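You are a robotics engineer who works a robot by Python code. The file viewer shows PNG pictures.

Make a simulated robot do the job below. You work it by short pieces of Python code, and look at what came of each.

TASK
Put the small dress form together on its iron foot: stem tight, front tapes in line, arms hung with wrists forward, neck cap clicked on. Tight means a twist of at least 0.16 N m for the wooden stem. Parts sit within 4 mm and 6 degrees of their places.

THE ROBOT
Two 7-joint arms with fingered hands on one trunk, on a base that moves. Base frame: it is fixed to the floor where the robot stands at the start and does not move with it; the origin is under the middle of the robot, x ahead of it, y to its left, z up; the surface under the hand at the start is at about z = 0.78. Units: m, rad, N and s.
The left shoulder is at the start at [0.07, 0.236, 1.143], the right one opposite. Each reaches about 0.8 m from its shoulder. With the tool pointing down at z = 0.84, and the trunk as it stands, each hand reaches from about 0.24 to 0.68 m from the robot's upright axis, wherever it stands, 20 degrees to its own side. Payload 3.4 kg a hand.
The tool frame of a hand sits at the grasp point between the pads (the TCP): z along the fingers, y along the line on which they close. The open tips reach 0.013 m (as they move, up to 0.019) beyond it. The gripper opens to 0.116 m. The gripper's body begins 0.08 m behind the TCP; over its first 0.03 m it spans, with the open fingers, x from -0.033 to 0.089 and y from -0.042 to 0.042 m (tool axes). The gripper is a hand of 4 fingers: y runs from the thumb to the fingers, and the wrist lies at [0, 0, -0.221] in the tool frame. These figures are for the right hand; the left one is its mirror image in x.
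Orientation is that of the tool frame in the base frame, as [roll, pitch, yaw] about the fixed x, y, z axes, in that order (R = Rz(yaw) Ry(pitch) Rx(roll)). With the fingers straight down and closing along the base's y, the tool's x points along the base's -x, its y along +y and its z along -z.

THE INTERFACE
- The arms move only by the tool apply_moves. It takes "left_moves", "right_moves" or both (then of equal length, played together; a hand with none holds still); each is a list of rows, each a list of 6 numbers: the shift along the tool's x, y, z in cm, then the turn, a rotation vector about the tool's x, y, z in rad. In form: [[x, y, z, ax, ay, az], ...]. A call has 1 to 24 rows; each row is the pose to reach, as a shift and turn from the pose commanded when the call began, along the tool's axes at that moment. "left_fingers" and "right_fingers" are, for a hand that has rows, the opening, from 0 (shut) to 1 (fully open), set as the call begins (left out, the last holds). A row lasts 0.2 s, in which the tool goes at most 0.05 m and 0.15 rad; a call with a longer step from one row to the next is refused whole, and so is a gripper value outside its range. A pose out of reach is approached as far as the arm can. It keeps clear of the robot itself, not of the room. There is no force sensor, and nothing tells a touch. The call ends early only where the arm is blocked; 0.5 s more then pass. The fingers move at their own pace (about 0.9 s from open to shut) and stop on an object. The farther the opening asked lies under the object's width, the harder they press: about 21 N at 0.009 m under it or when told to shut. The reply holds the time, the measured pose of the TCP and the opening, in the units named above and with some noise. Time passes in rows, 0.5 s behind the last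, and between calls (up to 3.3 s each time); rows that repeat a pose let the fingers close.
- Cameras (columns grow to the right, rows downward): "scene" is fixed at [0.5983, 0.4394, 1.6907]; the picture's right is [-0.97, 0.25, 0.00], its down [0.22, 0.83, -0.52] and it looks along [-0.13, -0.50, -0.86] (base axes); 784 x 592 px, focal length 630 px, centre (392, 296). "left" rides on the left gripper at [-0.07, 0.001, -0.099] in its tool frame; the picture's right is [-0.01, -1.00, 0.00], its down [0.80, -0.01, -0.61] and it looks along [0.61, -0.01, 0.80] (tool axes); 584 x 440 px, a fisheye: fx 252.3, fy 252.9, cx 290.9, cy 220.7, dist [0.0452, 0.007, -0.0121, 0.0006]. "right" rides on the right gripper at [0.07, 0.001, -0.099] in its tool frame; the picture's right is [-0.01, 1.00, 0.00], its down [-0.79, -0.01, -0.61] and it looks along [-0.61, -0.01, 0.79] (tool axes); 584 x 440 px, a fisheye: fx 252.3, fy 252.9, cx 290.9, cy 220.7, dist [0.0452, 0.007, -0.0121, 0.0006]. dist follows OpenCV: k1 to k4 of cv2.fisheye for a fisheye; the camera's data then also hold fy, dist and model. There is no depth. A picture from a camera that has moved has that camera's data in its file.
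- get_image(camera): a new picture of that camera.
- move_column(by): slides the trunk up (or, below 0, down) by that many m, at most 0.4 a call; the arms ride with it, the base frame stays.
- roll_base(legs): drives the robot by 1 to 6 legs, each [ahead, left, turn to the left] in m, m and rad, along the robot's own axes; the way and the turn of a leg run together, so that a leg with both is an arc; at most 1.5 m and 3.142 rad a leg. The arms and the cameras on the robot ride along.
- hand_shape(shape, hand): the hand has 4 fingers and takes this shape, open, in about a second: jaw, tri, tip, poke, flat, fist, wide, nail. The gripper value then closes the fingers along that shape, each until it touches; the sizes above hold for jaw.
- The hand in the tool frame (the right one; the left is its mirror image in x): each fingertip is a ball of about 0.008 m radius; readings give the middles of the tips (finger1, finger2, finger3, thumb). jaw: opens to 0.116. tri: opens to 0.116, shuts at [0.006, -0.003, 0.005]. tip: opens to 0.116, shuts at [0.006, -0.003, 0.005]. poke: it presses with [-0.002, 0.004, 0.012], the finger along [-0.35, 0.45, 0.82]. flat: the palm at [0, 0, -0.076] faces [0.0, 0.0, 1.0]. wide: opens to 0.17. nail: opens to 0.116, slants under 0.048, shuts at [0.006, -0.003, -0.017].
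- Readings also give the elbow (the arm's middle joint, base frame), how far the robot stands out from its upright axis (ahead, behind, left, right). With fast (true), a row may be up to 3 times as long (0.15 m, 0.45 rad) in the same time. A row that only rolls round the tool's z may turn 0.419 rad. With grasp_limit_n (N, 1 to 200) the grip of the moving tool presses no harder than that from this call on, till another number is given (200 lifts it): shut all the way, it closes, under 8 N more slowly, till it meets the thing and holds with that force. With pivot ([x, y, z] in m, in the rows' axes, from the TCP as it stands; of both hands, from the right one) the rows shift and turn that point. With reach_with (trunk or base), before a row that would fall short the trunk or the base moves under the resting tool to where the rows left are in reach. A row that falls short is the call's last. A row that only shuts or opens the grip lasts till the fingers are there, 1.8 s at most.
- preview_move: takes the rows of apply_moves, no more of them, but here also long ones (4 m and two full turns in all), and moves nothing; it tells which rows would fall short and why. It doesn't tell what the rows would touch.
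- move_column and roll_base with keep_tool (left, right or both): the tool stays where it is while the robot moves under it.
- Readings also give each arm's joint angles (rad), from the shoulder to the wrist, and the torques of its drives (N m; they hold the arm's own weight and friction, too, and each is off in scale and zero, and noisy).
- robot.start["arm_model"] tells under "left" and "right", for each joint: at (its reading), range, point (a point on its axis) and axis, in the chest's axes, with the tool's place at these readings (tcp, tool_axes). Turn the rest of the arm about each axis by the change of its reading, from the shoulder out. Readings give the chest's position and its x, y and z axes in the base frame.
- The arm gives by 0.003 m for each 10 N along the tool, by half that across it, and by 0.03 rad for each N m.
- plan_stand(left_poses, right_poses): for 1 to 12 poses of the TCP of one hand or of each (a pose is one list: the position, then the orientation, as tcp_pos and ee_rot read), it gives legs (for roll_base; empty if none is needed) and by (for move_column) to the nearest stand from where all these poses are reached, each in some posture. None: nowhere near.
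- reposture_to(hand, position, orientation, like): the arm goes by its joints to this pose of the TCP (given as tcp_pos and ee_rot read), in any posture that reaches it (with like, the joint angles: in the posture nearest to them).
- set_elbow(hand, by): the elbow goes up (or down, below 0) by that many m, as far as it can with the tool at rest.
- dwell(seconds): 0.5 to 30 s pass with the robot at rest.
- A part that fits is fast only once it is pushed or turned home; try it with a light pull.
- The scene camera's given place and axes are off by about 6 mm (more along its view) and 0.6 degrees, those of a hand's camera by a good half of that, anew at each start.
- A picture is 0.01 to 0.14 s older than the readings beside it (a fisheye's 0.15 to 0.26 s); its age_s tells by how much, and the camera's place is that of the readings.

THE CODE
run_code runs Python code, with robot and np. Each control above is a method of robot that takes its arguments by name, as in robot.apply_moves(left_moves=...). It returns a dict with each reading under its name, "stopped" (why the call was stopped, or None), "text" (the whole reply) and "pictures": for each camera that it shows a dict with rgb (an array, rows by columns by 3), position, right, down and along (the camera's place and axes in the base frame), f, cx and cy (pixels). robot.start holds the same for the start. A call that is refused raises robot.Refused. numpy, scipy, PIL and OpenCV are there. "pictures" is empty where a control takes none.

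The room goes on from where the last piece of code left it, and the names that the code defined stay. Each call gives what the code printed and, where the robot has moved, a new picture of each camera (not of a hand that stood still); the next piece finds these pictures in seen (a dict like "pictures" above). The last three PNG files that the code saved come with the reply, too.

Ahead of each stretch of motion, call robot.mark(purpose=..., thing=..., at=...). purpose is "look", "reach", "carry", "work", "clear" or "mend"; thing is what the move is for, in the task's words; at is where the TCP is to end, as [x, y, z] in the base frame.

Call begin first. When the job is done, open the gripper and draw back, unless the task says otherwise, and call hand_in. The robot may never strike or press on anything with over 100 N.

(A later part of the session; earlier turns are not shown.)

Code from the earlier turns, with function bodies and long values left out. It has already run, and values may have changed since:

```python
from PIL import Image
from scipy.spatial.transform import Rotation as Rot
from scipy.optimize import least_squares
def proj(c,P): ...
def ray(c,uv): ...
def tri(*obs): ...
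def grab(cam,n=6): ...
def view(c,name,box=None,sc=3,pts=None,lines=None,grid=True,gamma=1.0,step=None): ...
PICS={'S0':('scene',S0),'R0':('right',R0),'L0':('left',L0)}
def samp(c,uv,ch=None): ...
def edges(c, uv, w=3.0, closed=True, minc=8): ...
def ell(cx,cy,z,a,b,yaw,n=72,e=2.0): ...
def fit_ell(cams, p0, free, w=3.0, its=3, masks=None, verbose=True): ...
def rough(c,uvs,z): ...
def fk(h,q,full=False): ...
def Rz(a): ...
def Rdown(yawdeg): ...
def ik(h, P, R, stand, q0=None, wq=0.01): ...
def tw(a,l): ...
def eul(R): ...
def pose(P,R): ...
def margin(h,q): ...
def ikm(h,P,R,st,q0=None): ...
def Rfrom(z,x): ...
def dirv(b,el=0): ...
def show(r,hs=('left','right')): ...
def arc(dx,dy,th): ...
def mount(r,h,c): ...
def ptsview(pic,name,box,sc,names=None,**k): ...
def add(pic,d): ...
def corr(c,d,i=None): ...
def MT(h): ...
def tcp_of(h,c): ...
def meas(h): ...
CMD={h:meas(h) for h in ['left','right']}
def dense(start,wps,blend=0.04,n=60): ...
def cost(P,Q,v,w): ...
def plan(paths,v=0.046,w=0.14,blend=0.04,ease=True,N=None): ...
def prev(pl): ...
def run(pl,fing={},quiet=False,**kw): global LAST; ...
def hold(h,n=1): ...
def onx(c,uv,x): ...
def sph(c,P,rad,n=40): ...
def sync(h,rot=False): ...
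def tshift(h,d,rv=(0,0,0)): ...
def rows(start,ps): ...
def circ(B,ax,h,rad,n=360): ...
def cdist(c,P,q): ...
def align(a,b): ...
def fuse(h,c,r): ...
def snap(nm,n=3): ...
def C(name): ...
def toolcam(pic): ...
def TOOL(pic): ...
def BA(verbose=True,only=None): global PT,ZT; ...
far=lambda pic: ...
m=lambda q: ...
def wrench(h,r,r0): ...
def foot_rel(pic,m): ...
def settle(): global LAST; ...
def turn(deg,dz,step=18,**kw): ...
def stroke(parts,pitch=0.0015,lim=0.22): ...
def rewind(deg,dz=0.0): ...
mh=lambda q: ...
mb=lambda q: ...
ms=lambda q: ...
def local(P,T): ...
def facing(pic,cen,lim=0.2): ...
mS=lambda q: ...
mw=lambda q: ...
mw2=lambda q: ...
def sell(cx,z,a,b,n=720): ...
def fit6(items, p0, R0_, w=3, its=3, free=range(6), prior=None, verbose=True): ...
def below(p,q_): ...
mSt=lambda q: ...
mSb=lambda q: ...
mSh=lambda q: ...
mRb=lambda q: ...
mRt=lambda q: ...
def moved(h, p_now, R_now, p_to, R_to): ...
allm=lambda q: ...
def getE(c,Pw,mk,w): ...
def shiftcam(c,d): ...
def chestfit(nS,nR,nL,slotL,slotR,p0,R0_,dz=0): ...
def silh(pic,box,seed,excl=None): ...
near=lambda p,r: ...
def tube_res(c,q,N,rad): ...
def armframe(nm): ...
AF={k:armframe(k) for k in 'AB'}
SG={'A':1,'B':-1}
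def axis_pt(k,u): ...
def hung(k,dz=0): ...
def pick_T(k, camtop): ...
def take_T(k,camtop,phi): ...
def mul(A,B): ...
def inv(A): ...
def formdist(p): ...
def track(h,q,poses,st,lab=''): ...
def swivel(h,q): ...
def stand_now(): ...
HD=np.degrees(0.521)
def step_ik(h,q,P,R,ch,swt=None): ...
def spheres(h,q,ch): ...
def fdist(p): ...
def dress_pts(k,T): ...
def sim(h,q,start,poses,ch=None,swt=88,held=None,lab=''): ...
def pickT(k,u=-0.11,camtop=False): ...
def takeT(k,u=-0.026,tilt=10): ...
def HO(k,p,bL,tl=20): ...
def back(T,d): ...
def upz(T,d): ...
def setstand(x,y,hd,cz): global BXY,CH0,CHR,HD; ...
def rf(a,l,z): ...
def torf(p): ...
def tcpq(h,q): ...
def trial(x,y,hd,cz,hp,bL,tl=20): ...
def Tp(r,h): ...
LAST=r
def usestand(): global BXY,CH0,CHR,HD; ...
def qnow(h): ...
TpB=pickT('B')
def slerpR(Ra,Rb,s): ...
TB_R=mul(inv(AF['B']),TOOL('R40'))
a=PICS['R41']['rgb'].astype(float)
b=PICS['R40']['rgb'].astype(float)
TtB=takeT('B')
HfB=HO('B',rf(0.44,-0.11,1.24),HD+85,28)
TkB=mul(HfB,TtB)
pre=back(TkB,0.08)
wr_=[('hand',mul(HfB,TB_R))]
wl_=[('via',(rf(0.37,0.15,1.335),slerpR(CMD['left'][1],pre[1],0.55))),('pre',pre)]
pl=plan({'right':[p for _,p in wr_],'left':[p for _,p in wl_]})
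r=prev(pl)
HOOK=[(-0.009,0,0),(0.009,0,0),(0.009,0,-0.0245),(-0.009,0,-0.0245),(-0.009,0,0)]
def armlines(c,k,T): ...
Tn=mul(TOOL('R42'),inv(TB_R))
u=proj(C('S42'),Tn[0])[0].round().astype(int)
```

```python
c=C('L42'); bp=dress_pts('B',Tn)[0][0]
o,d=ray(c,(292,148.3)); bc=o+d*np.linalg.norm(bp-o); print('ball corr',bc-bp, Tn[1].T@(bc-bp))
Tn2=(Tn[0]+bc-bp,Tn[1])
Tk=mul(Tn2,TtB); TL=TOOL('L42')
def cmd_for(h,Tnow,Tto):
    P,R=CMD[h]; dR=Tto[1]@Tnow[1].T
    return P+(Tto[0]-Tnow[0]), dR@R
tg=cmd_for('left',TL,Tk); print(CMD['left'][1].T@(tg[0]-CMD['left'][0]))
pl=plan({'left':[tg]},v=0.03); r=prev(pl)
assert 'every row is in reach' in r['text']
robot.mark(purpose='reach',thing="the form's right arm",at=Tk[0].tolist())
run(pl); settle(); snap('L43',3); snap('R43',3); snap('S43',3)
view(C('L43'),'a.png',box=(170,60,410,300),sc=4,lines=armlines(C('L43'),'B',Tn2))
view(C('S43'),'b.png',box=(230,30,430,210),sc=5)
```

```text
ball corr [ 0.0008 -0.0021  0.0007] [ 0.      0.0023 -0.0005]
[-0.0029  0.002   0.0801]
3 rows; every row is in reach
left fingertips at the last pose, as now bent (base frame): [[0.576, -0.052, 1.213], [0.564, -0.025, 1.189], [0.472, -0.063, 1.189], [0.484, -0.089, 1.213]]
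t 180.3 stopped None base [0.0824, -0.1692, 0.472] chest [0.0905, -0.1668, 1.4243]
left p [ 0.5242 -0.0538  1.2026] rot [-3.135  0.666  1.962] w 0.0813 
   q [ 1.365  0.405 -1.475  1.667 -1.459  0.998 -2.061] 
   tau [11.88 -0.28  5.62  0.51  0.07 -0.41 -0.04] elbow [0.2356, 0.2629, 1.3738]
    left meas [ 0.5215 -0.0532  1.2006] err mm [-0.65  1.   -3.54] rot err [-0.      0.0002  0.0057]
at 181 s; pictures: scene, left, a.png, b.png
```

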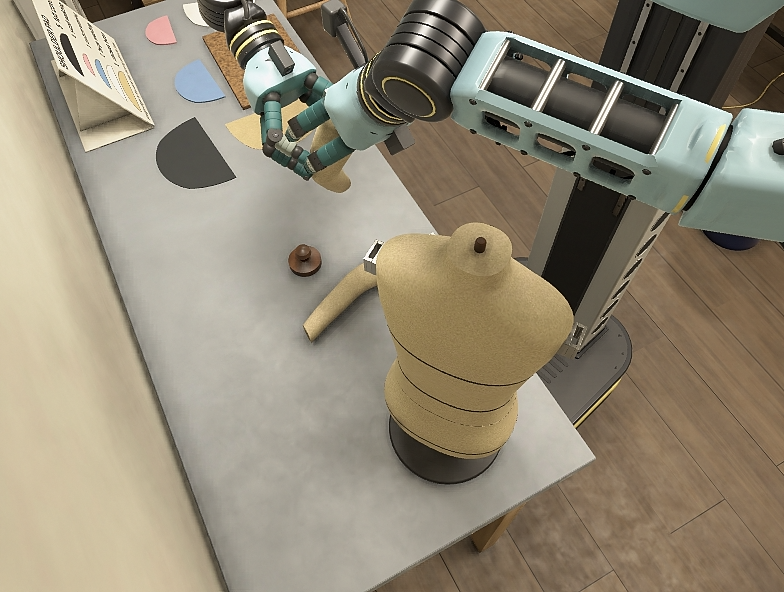

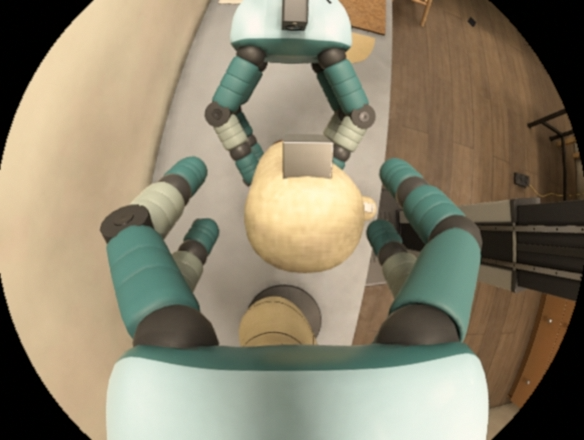

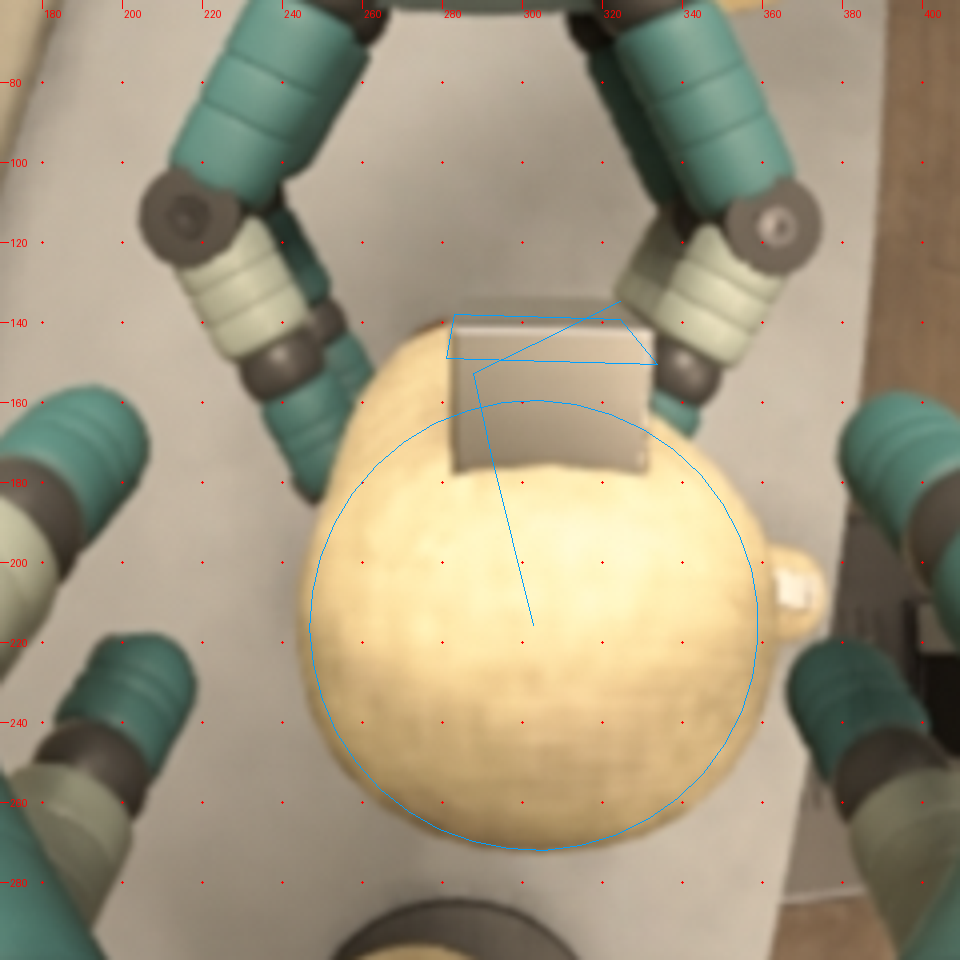

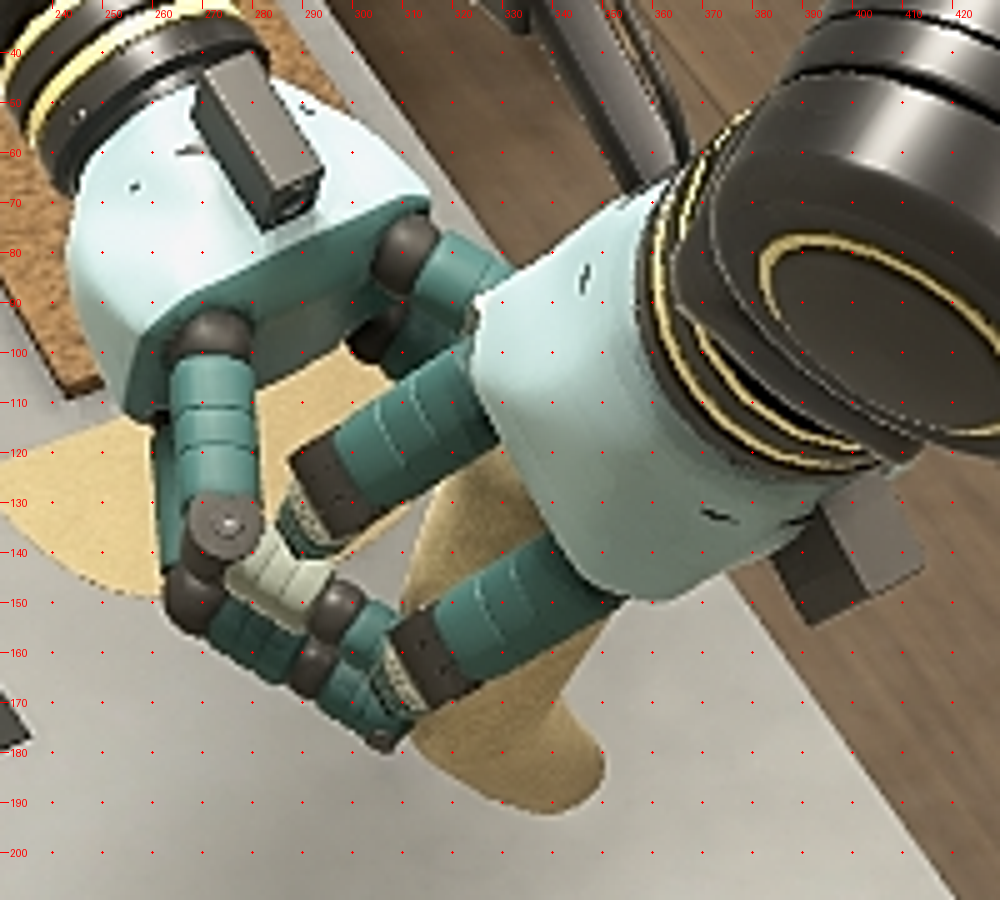

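```python
TL=TOOL('L43'); c=C('L43')
o,d=ray(c,(303.3,212.5)); _,d2=ray(c,(362.3,212.5)); ang=np.arccos(d@d2); print('r at predicted dist',np.linalg.norm(bc-o)*np.sin(ang))
bc2=o+d*np.linalg.norm(bc-o); bt=TL[1].T@(bc2-TL[0]); want=inv(TtB)[0]+inv(TtB)[1]@np.array([0,-0.031,-0.012]); print('ball in tool',bt,'want',want)
print(np.array(LAST['left_fingertips']).mean(0))
dsh=bt-want; dsh[2]=0
run(plan({'left':[tshift('left',dsh)]},v=0.02),quiet=True)
r0=LAST
run(hold('left',1),{'left':0.0}); settle(); snap('L44',3); snap('R44',3)
print(LAST['left_fingertips'],LAST['left_width'],LAST['right_fingertips'])
view(C('L44'),'a.png',box=(170,60,410,300),sc=4)
```

```text
r at predicted dist 0.025073168508674484
ball in tool [-0.0071 -0.0035 -0.0125] want [-0.0024 -0.0008 -0.0138]
[0.     0.0002 0.0039]
t 184.1 stopped None base [0.0824, -0.1692, 0.472] chest [0.0906, -0.1669, 1.4243]
left p [ 0.5223 -0.058   1.2059] rot [-3.134  0.663  1.962] w 0.0325 
   q [ 1.372  0.398 -1.475  1.674 -1.464  1.    -2.042] 
   tau [12.24  0.05  5.48  0.74  0.14 -0.61 -0.04] elbow [0.2361, 0.2645, 1.3778]
    left meas [ 0.5218 -0.0583  1.2041] err mm [ 0.82  0.31 -2.94] rot err [0.0025 0.001  0.0058]
[[-0.0188, 0.0211, 0.0042], [0.0186, 0.0263, 0.0038], [0.0191, -0.0256, 0.0038], [-0.0186, -0.0201, 0.0039]] 0.0327 [[0.0187, 0.027, 0.0038], [-0.019, 0.0293, 0.0035], [-0.0189, -0.0258, 0.0038], [0.0189, -0.0246, 0.0037]]
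at 185 s; pictures: scene, left, a.png
```

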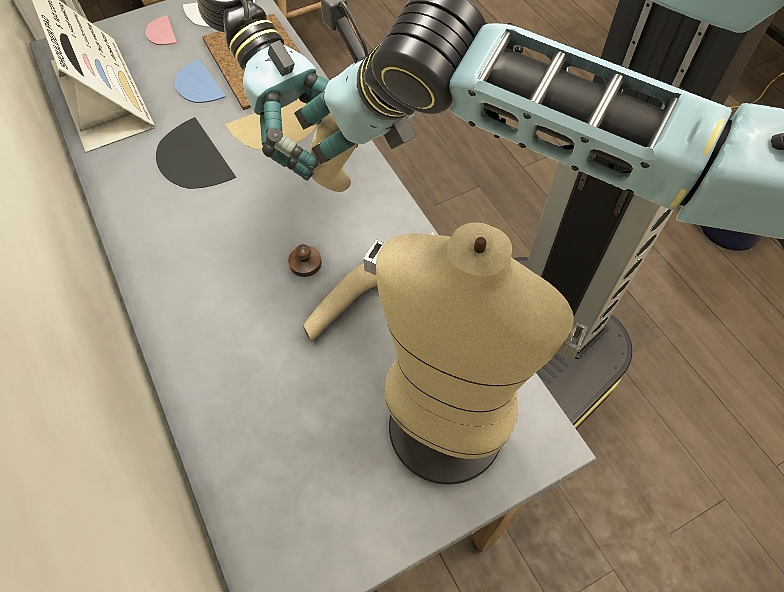

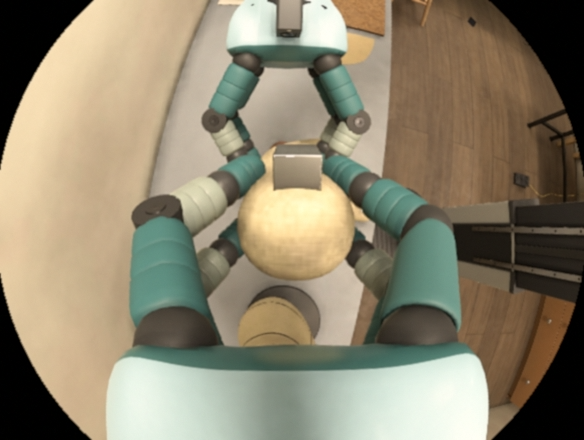

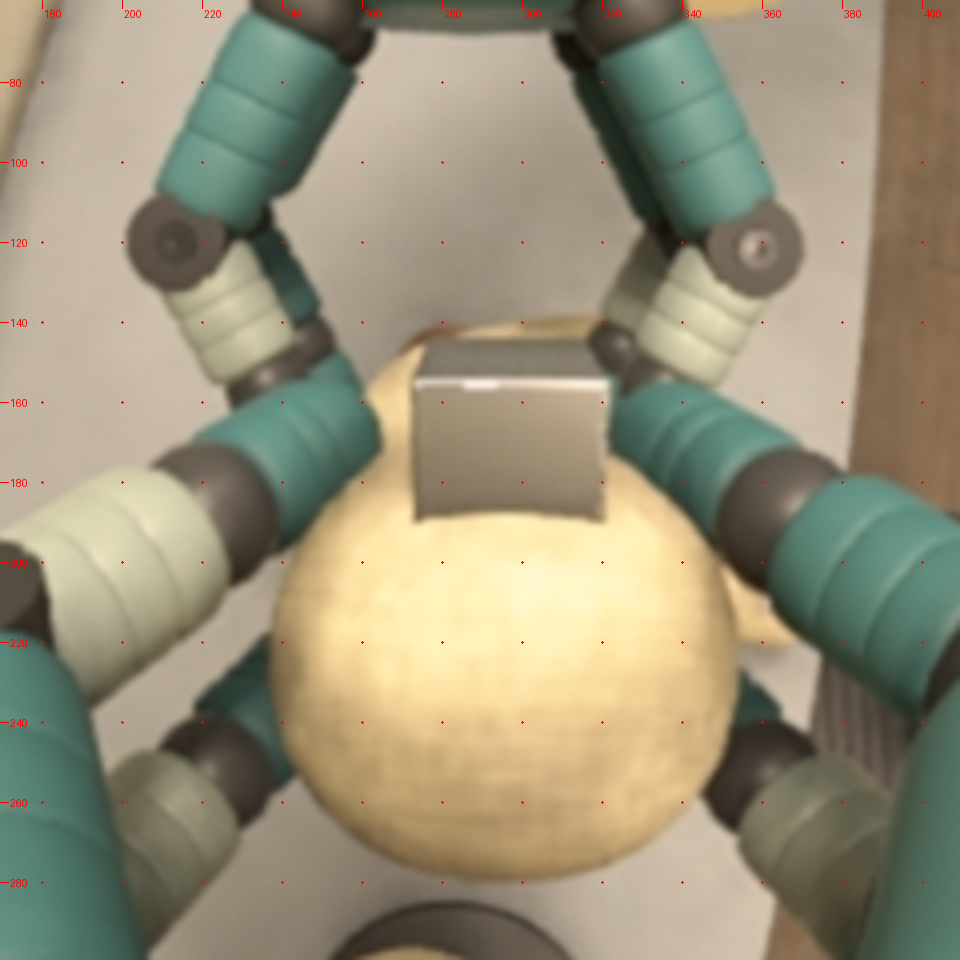

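```python
cs=[C('L42'),C('L43'),C('L44')]
h1=tri(*zip(cs,[(279.5,99.3),(282,141),(273,154.3)])); h2=tri(*zip(cs,[(307.7,99.3),(333,141.5),(322.5,154.3)]))
print(h1,h2,'width',np.linalg.norm(h1[0]-h2[0]))
TL=TOOL('L44'); hm=(h1[0]+h2[0])/2
print('hook top edge in tool',TL[1].T@(hm-TL[0]),' in old arm frame',Tn[1].T@(hm-Tn[0]))
tc=toolcam('L44')
def bywidth(tc,u1,u2,w):
    o,d1=ray(tc,u1); _,d2=ray(tc,u2)
    s1=1/(d1@tc['along']); s2=1/(d2@tc['along']); k=w/np.linalg.norm(d1*s1-d2*s2)
    return o+k*(d1*s1+d2*s2)/2
top=bywidth(tc,(273,154.3),(322.5,154.3),0.018); bot=bywidth(tc,(276.5,144),(317.5,144.3),0.018)
print('by width top',top,'bot',bot,np.linalg.norm(top-bot))
Ra_=TL[1].T@Tn[1]
for tip in LAST['left_fingertips']: print('tip in hook frame',Ra_.T@(np.array(tip)-top), Ra_.T@(np.array(tip)-TL[1].T@(hm-TL[0])))
view(C('R44'),'b.png',box=(220,270,370,370),sc=7)
view(C('L44'),'a.png',box=(250,130,345,200),sc=11,step=5)
```

```text
(array([ 0.536 , -0.0714,  1.2411]), array([0.0006, 0.0002, 0.0007])) (array([ 0.5198, -0.079 ,  1.2393]), array([0.0005, 0.0003, 0.0006])) width 0.017939300372785683
hook top edge in tool [-0.0351 -0.0011 -0.0161]  in old arm frame [ 0.0001  0.0052 -0.0028]
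by width top [-0.0349 -0.0004 -0.015 ] bot [-0.0314 -0.0006  0.005 ] 0.020300285850028795
tip in hook frame [-0.0214 -0.0126 -0.0217] [-0.0222 -0.0127 -0.0228]
tip in hook frame [-0.0264 -0.0495 -0.0278] [-0.0272 -0.0496 -0.0288]
tip in hook frame [ 0.0255 -0.0497 -0.0279] [ 0.0247 -0.0498 -0.029 ]
tip in hook frame [ 0.0198 -0.0126 -0.0215] [ 0.019  -0.0127 -0.0225]
at 185 s; pictures: b.png, a.png
```

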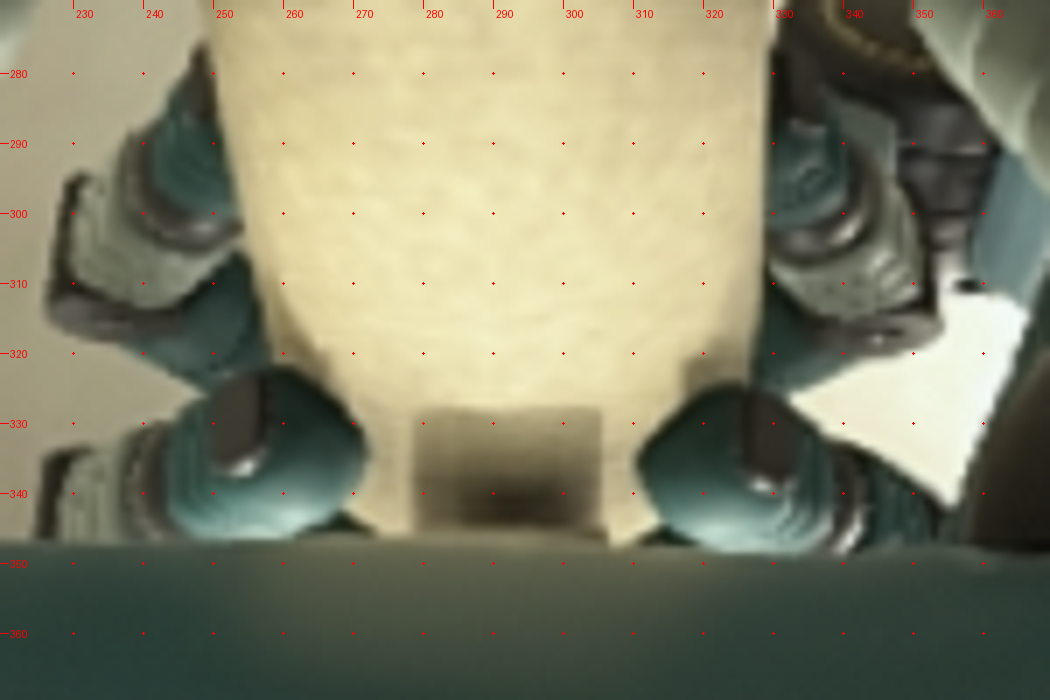

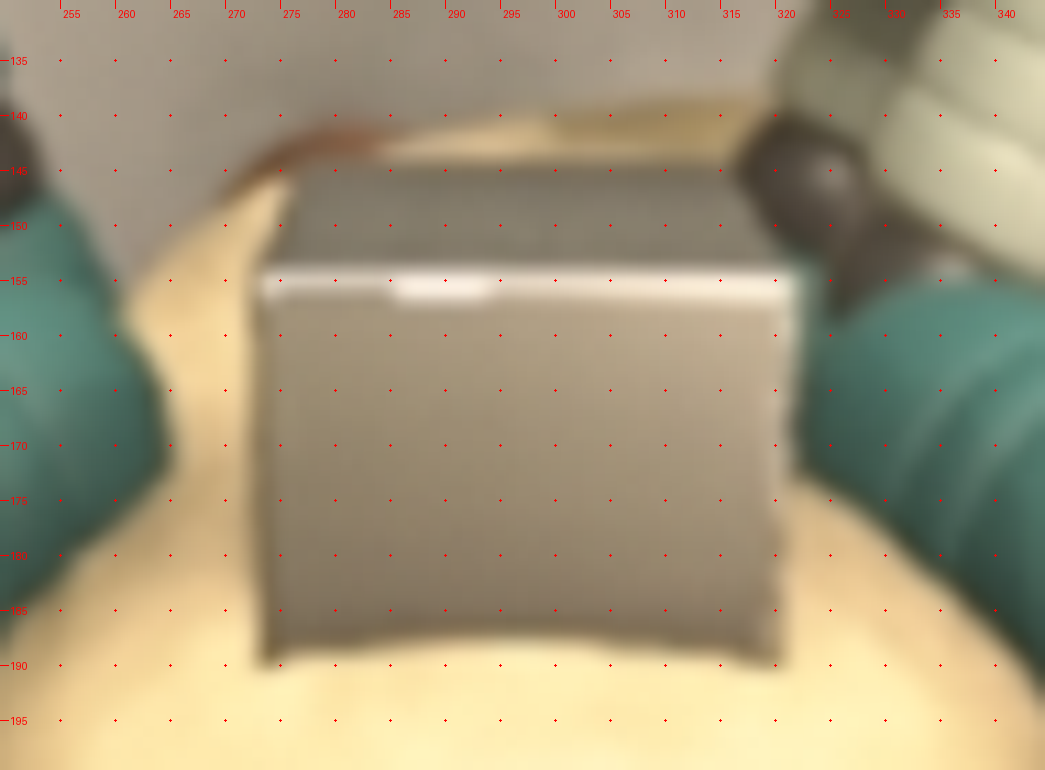

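```python
robot.mark(purpose='mend',thing="the form's right arm",at=tshift('left',(0.0052,0,0.003))[0].tolist())
tg=tshift('left',(0.0052,0,0.003))
run({'left':[CMD['left'],tg]},{'left':0.46},quiet=True)
run(hold('left',1),{'left':0.0}); settle(); snap('L45',3); snap('R45',3)
print(LAST['left_fingertips'],LAST['left_width'],LAST['right_fingertips'])
view(C('L45'),'a.png',box=(170,60,410,300),sc=4)
view(C('R45'),'b.png',box=(220,270,370,370),sc=7)
```

```text
t 187.7 stopped None base [0.0824, -0.1692, 0.472] chest [0.0906, -0.1669, 1.4243]
left p [ 0.5219 -0.0575  1.2   ] rot [-3.135  0.662  1.961] w 0.0344 
   q [ 1.363  0.403 -1.48   1.676 -1.47   0.993 -2.049] 
   tau [12.3  -0.21  5.83  0.59  0.13 -0.57  0.06] elbow [0.2337, 0.2625, 1.3715]
    left meas [ 0.52   -0.0572  1.2009] err mm [-0.13 -0.6  -0.55] rot err [0.0005 0.0018 0.0053]
[[-0.0187, 0.0252, 0.0043], [0.0191, 0.0224, 0.0047], [0.0189, -0.0213, 0.004], [-0.0194, -0.0244, 0.0035]] 0.0341 [[0.0187, 0.027, 0.0038], [-0.019, 0.0293, 0.0035], [-0.0189, -0.0258, 0.0038], [0.0189, -0.0246, 0.0037]]
at 188 s; pictures: scene, left, a.png, b.png
```

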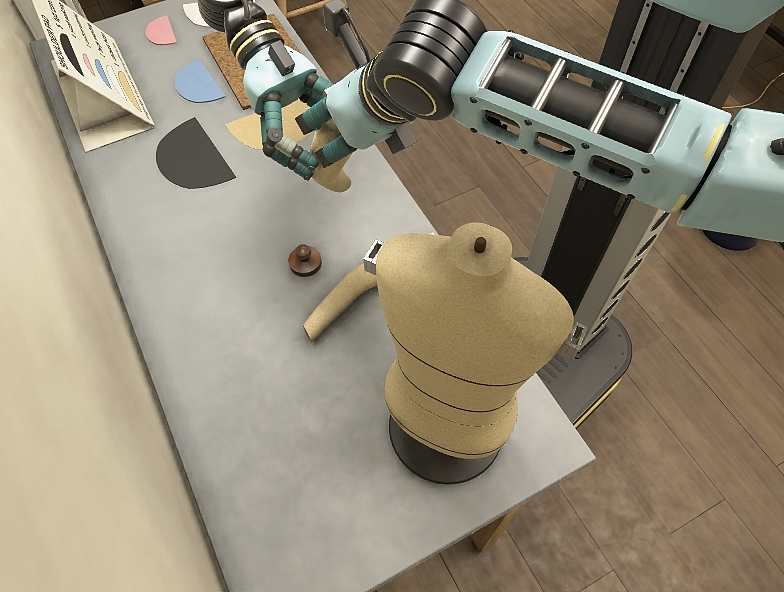

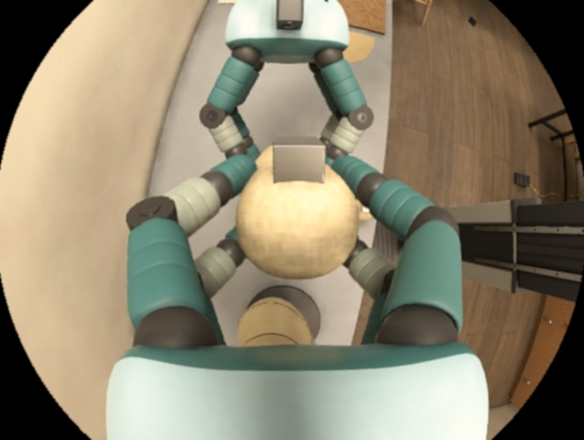

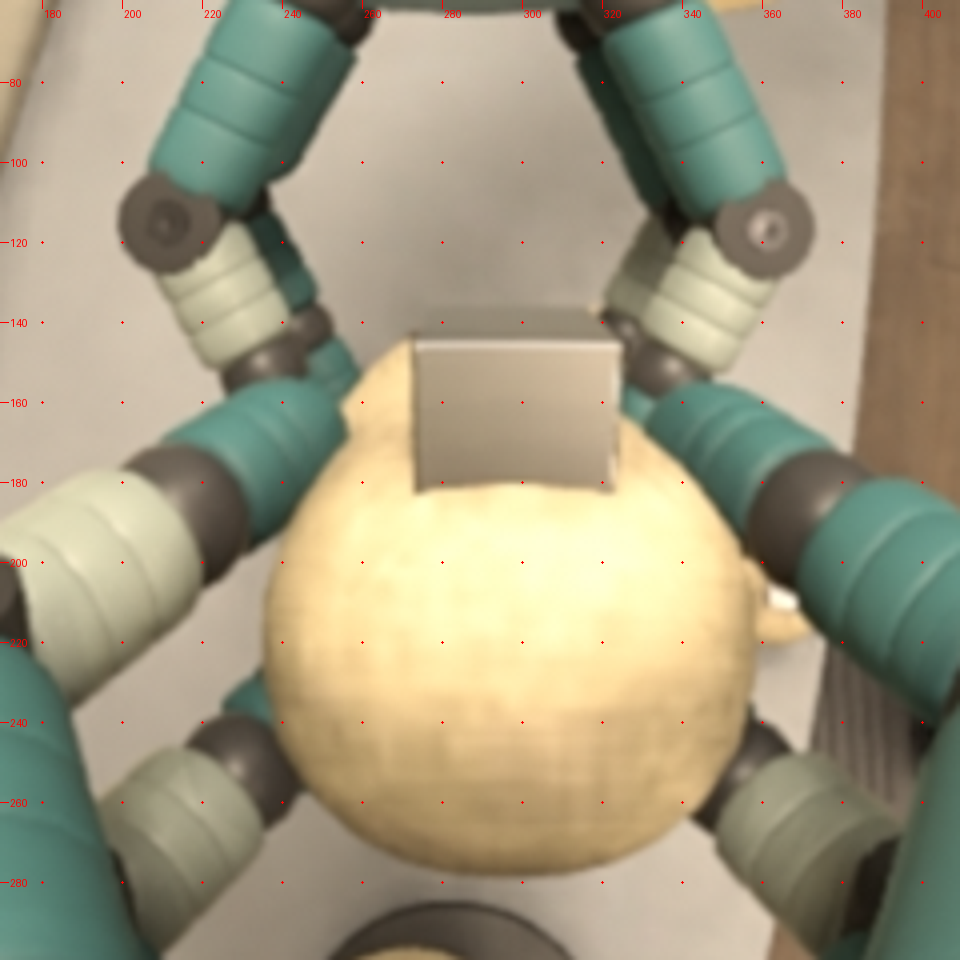

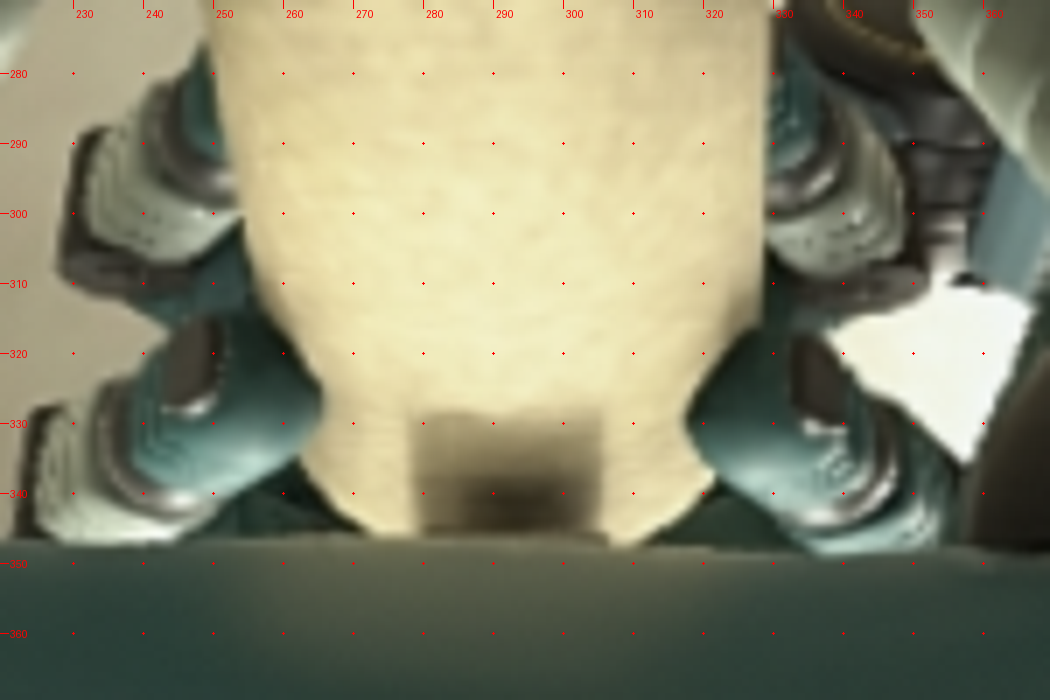

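```python
tg=back(CMD['right'],0.06)
robot.mark(purpose='clear',thing="the form's right arm",at=tg[0].tolist())
run(hold('right',1),{'right':0.62},quiet=True)
run(plan({'right':[tg]},v=0.035)); settle(); snap('L46',4); snap('R46',4); snap('S46',3)
print(LAST['left_fingertips'],LAST['left_width'])
view(C('L46'),'a.png',box=(250,120,345,200),sc=11,step=5)
view(C('R46'),'b.png',box=(230,230,350,330),sc=9,step=5)
```

```text
t 191.1 stopped None base [0.0824, -0.1692, 0.472] chest [0.0906, -0.1672, 1.4243]
right p [ 0.5624 -0.1398  1.1563] rot [-3.07   1.081 -1.113] w 0.0735 
   q [ 1.079  1.319 -1.515  1.777 -0.545  0.883 -0.155] 
   tau [ 7.3   3.2   6.54  0.89  0.69  0.01 -0.09] elbow [0.4505, -0.5333, 1.382]
    right meas [ 0.561  -0.14    1.1561] err mm [ 0.71 -0.98 -0.04] rot err [-0.0013  0.0008 -0.0043]
[[-0.0187, 0.0252, 0.0043], [0.0191, 0.0224, 0.0047], [0.0191, -0.0211, 0.004], [-0.0191, -0.0233, 0.0023]] 0.0342
at 192 s; pictures: scene, right, a.png, b.png
```

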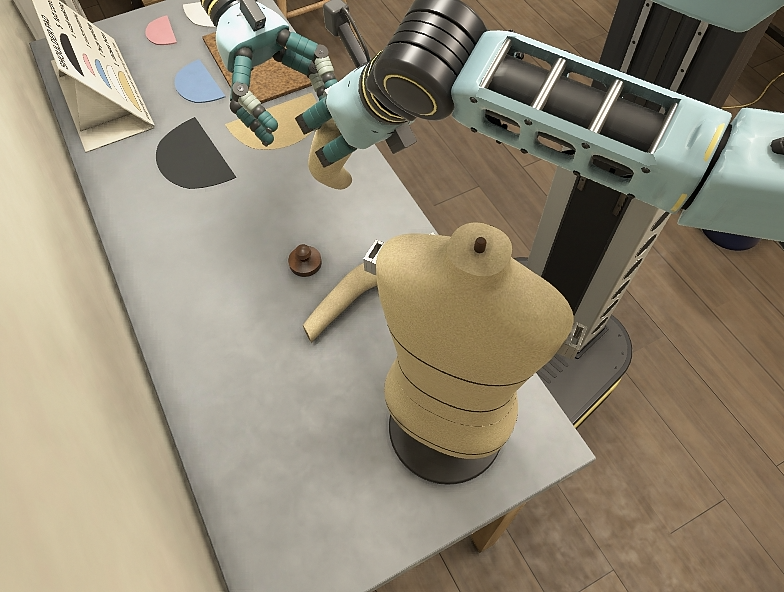

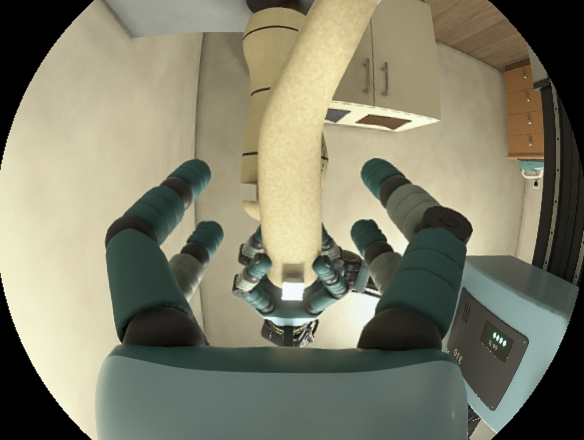

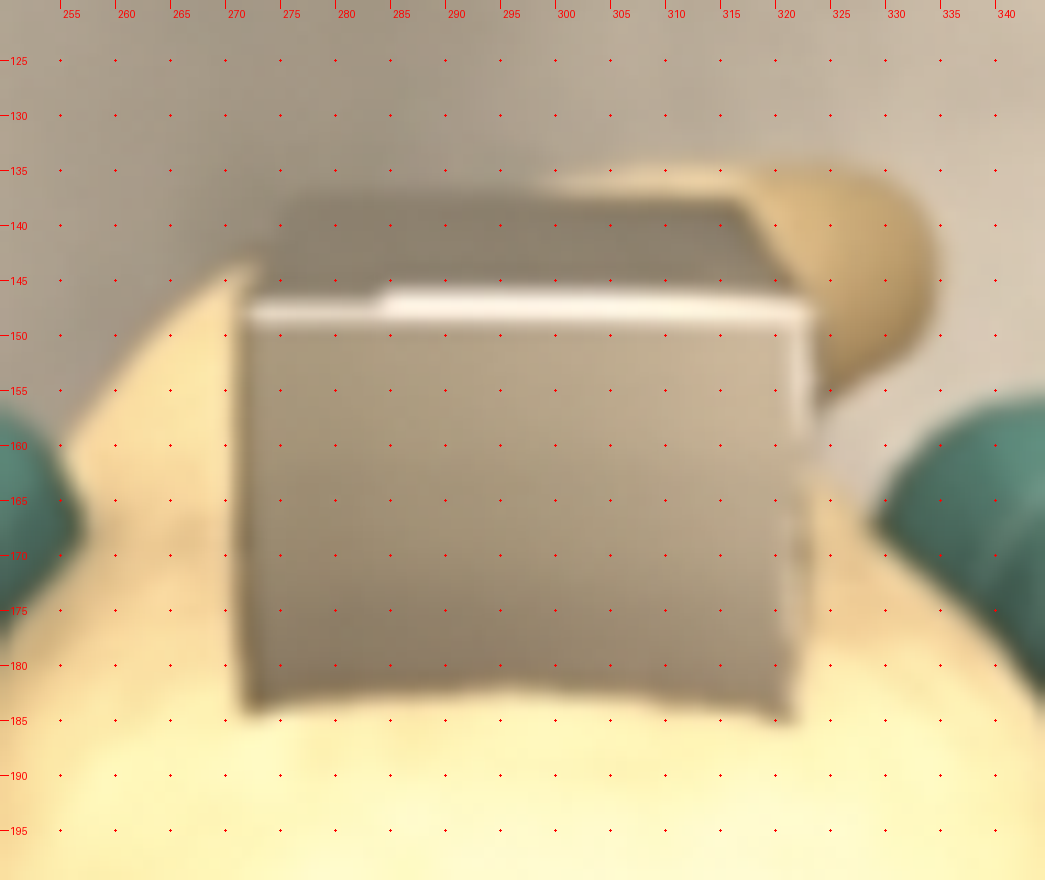

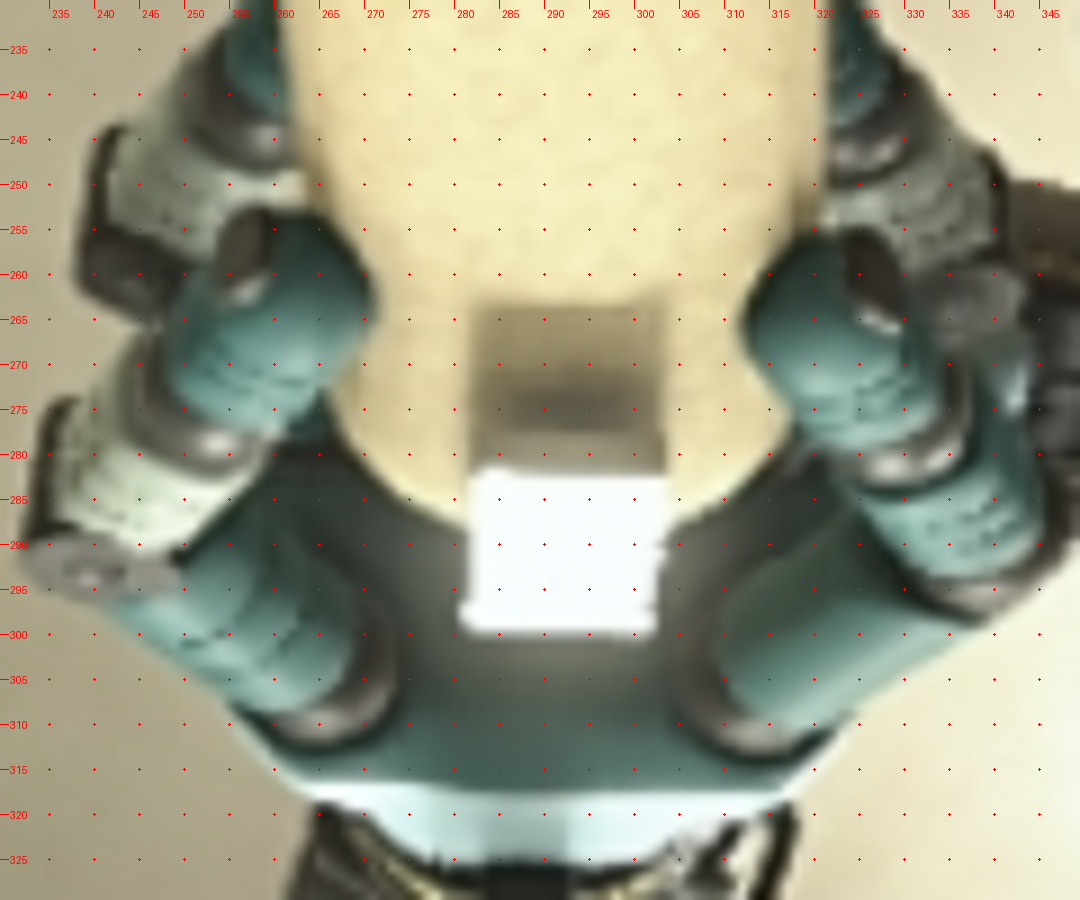

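```python
def fit_hook(nL,uvL,nR,uvR,k,T0,Lfix=None):
    # corners: top(+front), top(-front), bottom(+front), bottom(-front)
    cL=C(nL); TL=TOOL(nL); cR=C(nR) if nR else None
    def corners(x):
        L=x[6] if Lfix is None else Lfix
        R=Rot.from_rotvec(x[3:6]).as_matrix()@T0[1]; p=T0[0]+x[:3]
        return np.array([p+R@np.array(v) for v in [(0.009,0,0),(-0.009,0,0),(0.009,0,-L),(-0.009,0,-L)]]),(p,R)
    def order(c,uv):
        pr=proj(c,corners(np.r_[np.zeros(6),0.0245,0,0,0])[0]); uv=np.array(uv,float)
        if (pr[0,0]-pr[1,0])*(uv[0,0]-uv[1,0])<0: uv=uv[[1,0,3,2]]
        return uv
    uvL=order(cL,uvL); uvR=order(cR,uvR) if nR else None
    def f(x):
        P,_=corners(x); res=[(proj(cL,P)-uvL).ravel()/0.4]
        if nR: res.append((proj(cR,P+x[7:10])-uvR).ravel()/0.3)
        res+= [x[7:10]/0.0015, x[3:6]/0.03,[(x[6]-0.0245)/0.003]]
        return np.concatenate(res)
    s=least_squares(f,np.r_[np.zeros(6),0.0245,0,0,0],x_scale=0.01)
    print('fit',s.x.round(4),'res',np.abs(f(s.x)).max().round(2))
    T=corners(s.x)[1]; return mul(inv(TL),T),s.x[6]
T0=mul(TOOL('R45'),inv(TB_R))
HB,Lh=fit_hook('L46',[(271,146.3),(323.3,146.6),(276,137.3),(316.7,137.7)],'R46',[(281,299.7),(302.3,299.9),(281.7,282),(303.5,282.4)],'B',T0)
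print(HB,Lh, 'design',inv(TtB))
Tw=mul(TOOL('L46'),HB); c=C('R46')
for nm,v in [('tongue back edge',(0,-0.0035,-Lh)),('bridge under at ball',(0,-0.012,-0.0045)),('b2',(0,-0.014,-0.0045)),('b3',(0,-0.010,-0.0045))]: print(nm,proj(c,Tw[0]+Tw[1]@np.array(v)))
# whole-arm direction in R46 and S46
def armlines(c,k,T):
    pts=[(p+T[1]@np.array([0,SG[k]*0.004,0.002]),r) for p,r,_ in dress_pts(k,T)]
    return [proj(c,[p for p,_ in pts]),proj(c,[T[0]+T[1]@np.array(p) for p in HOOK])]+[sph(c,p,r-0.001) for p,r in pts]
view(c,'a.png',box=(180,0,420,320),sc=3,lines=armlines(c,'B',Tw))
view(C('S46'),'b.png',box=(270,70,410,210),sc=6,lines=armlines(C('S46'),'B',Tw))
```

```text
fit [ 0.0026 -0.0057 -0.0014  0.0176  0.0154  0.0037  0.0238 -0.0004 -0.      0.0018] res 1.74
(array([-0.0391, -0.    , -0.0182]), array([[-0.0044, -0.9807, -0.1956],
       [-1.    ,  0.0032,  0.006 ],
       [-0.0053,  0.1957, -0.9807]])) 0.023765448328966952 design (array([-0.035 , -0.0008, -0.0202]), array([[ 0.    , -0.9848, -0.1736],
       [-1.    ,  0.    , -0.    ],
       [ 0.    ,  0.1736, -0.9848]]))
tongue back edge [[292.3145 276.8741]]
bridge under at ball [[291.4956 283.9713]]
b2 [[291.5109 282.2241]]
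b3 [[291.48   285.7393]]
at 192 s; pictures: a.png, b.png
```

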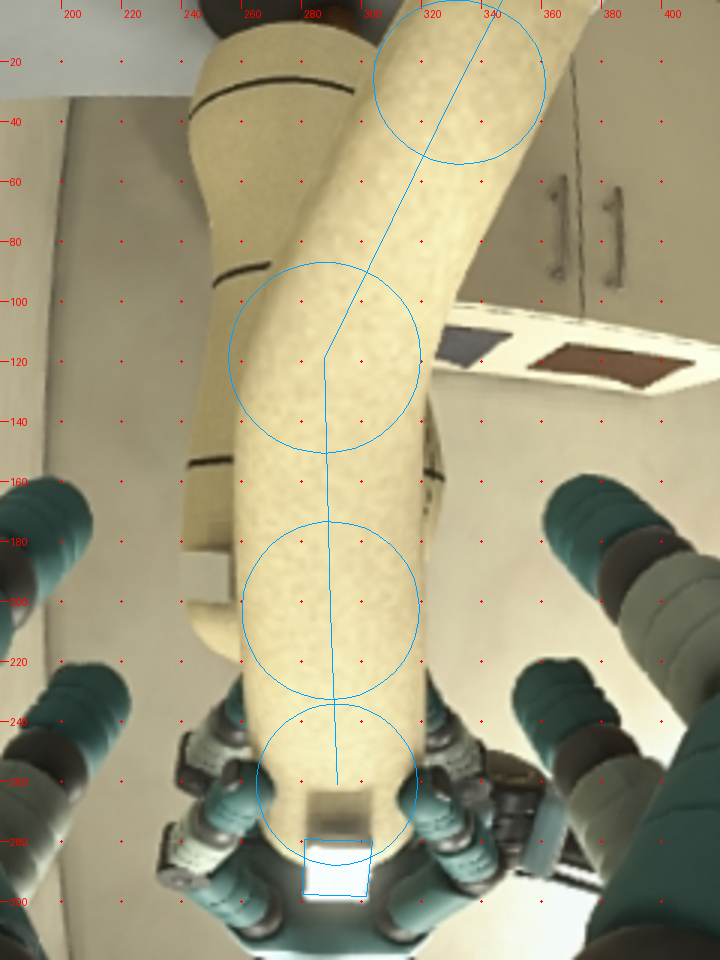

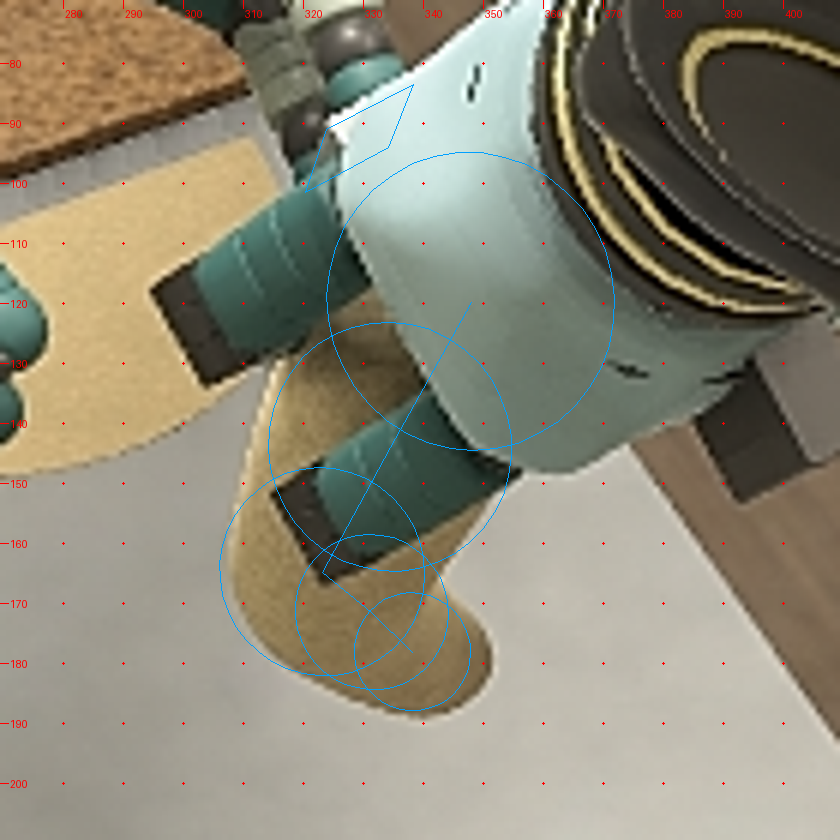

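```python
usestand()
FY=228.0; RFm=Rz(np.radians(FY)); SC=np.array([0.4474,0.1560,1.168])   # middle between sockets, slot top
def fp(f,l,z): return np.r_[(SC+RFm@np.array([f,l,0]))[:2],z]
def hookT(k,f=0,out=0,dz=0): return fp(f,SG[k]*(0.10325+out),1.168+0.0045+dz),RFm.copy()
def dress_pts(k,T):
    sg=SG[k]
    pts=[(np.array([0,0.035*sg,-0.010]),0.0255),(np.array([-0.004,0.035*sg,-0.075]),0.023),(np.array([-0.0075,0.035*sg,-0.14]),0.021),(np.array([0.017,0.035*sg,-0.20]),0.018),(np.array([0.042,0.035*sg,-0.265]),0.015)]
    return [(T[0]+T[1]@p,r,'dress') for p,r in pts]
TB_L=inv(HB)
Tw=mul(TOOL('L46'),HB); print('now in form coords',RFm.T@(Tw[0]-SC))
def tl(f,l,z): return mul((fp(f,l,z),RFm),TB_L)
wl_=[('v1',tl(0.140,0.115,1.205)),('v2',tl(0.140,-0.02,1.185)),('v3',tl(0.095,-0.115,1.20)),('v4',tl(0.03,-0.122,1.218)),('v5',mul(hookT('B',dz=0.045),TB_L)),('hover',mul(hookT('B',dz=0.029),TB_L))]
for sw in (75,95): sim('left',qnow('left'),CMD['left'],wl_,held=('B',TB_L),swt=sw)
pl=plan({'left':[p for _,p in wl_]},v=0.04,w=0.11,blend=0.03); print(len(pl['left'])); r=prev(pl)
for T in pl['left']:
    Td=mul(T,HB); print((RFm.T@(Td[0]-SC)).round(3),'form',round(min(fdist(p)-r_ for p,r_,_ in dress_pts('B',Td)),3),'ahead',round(min(torf(p)[0]-r_ for p,r_,_ in dress_pts('B',Td)),3),'right tcp',round(min(np.linalg.norm(p-CMD['right'][0])-r_ for p,r_,_ in dress_pts('B',Td)),3))
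```

```text
now in form coords [0.1177 0.2149 0.0714]
   l v1        err 0.000 0.00 marg 0.44 j4 form 0.043 tip wall 0.30 dress form 0.054 ahead 0.32 low 0.925 q [ 1.29  0.5  -1.41  2.07 -1.84  1.52 -1.24] sw 77
   l v2        err 0.000 0.00 marg 0.05 j4 form 0.027 tip wall 0.38 dress form 0.036 ahead 0.27 low 0.905 q [ 1.05  1.04 -1.27  2.46 -1.89  1.48 -1.41] sw 78
   l v3        err 0.000 0.00 marg 0.03 j4 form 0.028 tip wall 0.45 dress form 0.043 ahead 0.27 low 0.908 q [ 0.57  1.45 -0.69  2.47 -1.69  1.38 -1.82] sw 86
   l v4        err 0.000 0.00 marg 0.12 j4 form 0.034 tip wall 0.41 dress form 0.038 ahead 0.30 low 0.926 q [ 0.5   1.26 -0.48  2.23 -1.68  1.59 -1.99] sw 75
   l v5        err 0.000 0.00 marg 0.35 j4 form 0.032 tip wall 0.38 dress form 0.016 ahead 0.35 low 0.937 q [ 0.69  1.14 -0.64  2.09 -1.73  1.64 -2.01] sw 71
   l hover     err 0.000 0.00 marg 0.41 j6 form 0.026 tip wall 0.38 dress form 0.016 ahead 0.37 low 0.921 q [ 0.72  1.17 -0.72  2.09 -1.73  1.56 -2.02] sw 74
   l v1        err 0.000 0.00 marg 0.44 j4 form 0.043 tip wall 0.30 dress form 0.054 ahead 0.32 low 0.925 q [ 1.65  0.5  -1.74  2.07 -1.65  1.24 -1.19] sw 97
   l v2        err 0.000 0.00 marg 0.05 j4 form 0.027 tip wall 0.38 dress form 0.036 ahead 0.27 low 0.905 q [ 1.63  1.04 -1.84  2.46 -1.77  1.22 -1.34] sw 95
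   l v3        err 0.000 0.00 marg 0.03 j4 form 0.028 tip wall 0.45 dress form 0.043 ahead 0.27 low 0.908 q [ 1.88  1.49 -2.03  2.47 -1.63  1.26 -1.81] sw 93
   l v4        err 0.000 0.00 marg 0.12 j4 form 0.034 tip wall 0.41 dress form 0.038 ahead 0.30 low 0.926 q [ 1.98  1.4  -2.06  2.23 -1.49  1.28 -1.98] sw 95
   l v5        err 0.000 0.00 marg 0.35 j4 form 0.032 tip wall 0.38 dress form 0.016 ahead 0.35 low 0.937 q [ 1.87  1.28 -1.96  2.09 -1.47  1.26 -2.  ] sw 97
   l hover     err 0.000 0.00 marg 0.42 j4 form 0.026 tip wall 0.38 dress form 0.016 ahead 0.37 low 0.921 q [ 1.76  1.28 -1.89  2.09 -1.51  1.24 -2.  ] sw 96
16
16 rows; every row is in reach
left fingertips at the last pose, as now bent (base frame): [[0.376, 0.253, 1.177], [0.347, 0.277, 1.169], [0.318, 0.244, 1.169], [0.343, 0.217, 1.177]]
[0.12  0.205 0.069] form 0.114 ahead 0.368 right tcp 0.057
[0.125 0.189 0.063] form 0.104 ahead 0.361 right tcp 0.079
[0.129 0.172 0.058] form 0.094 ahead 0.353 right tcp 0.101
[0.132 0.156 0.052] form 0.079 ahead 0.344 right tcp 0.124
[0.136 0.139 0.046] form 0.067 ahead 0.333 right tcp 0.148
[0.138 0.121 0.039] form 0.056 ahead 0.322 right tcp 0.172
[0.14  0.089 0.033] form 0.044 ahead 0.307 right tcp 0.204
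[0.14  0.05  0.027] form 0.036 ahead 0.293 right tcp 0.243
[0.14  0.01  0.021] form 0.037 ahead 0.279 right tcp 0.282
[ 0.134 -0.029  0.019] form 0.042 ahead 0.27 right tcp 0.321
[ 0.118 -0.065  0.024] form 0.044 ahead 0.272 right tcp 0.358
[ 0.1   -0.101  0.03 ] form 0.054 ahead 0.277 right tcp 0.395
[ 0.067 -0.118  0.04 ] form 0.049 ahead 0.302 right tcp 0.418
[ 0.028 -0.118  0.049] form 0.034 ahead 0.338 right tcp 0.427
[ 0.002 -0.105  0.047] form 0.017 ahead 0.367 right tcp 0.421
[-0.    -0.103  0.033] form 0.017 ahead 0.369 right tcp 0.419
at 192 s; pictures: scene
```

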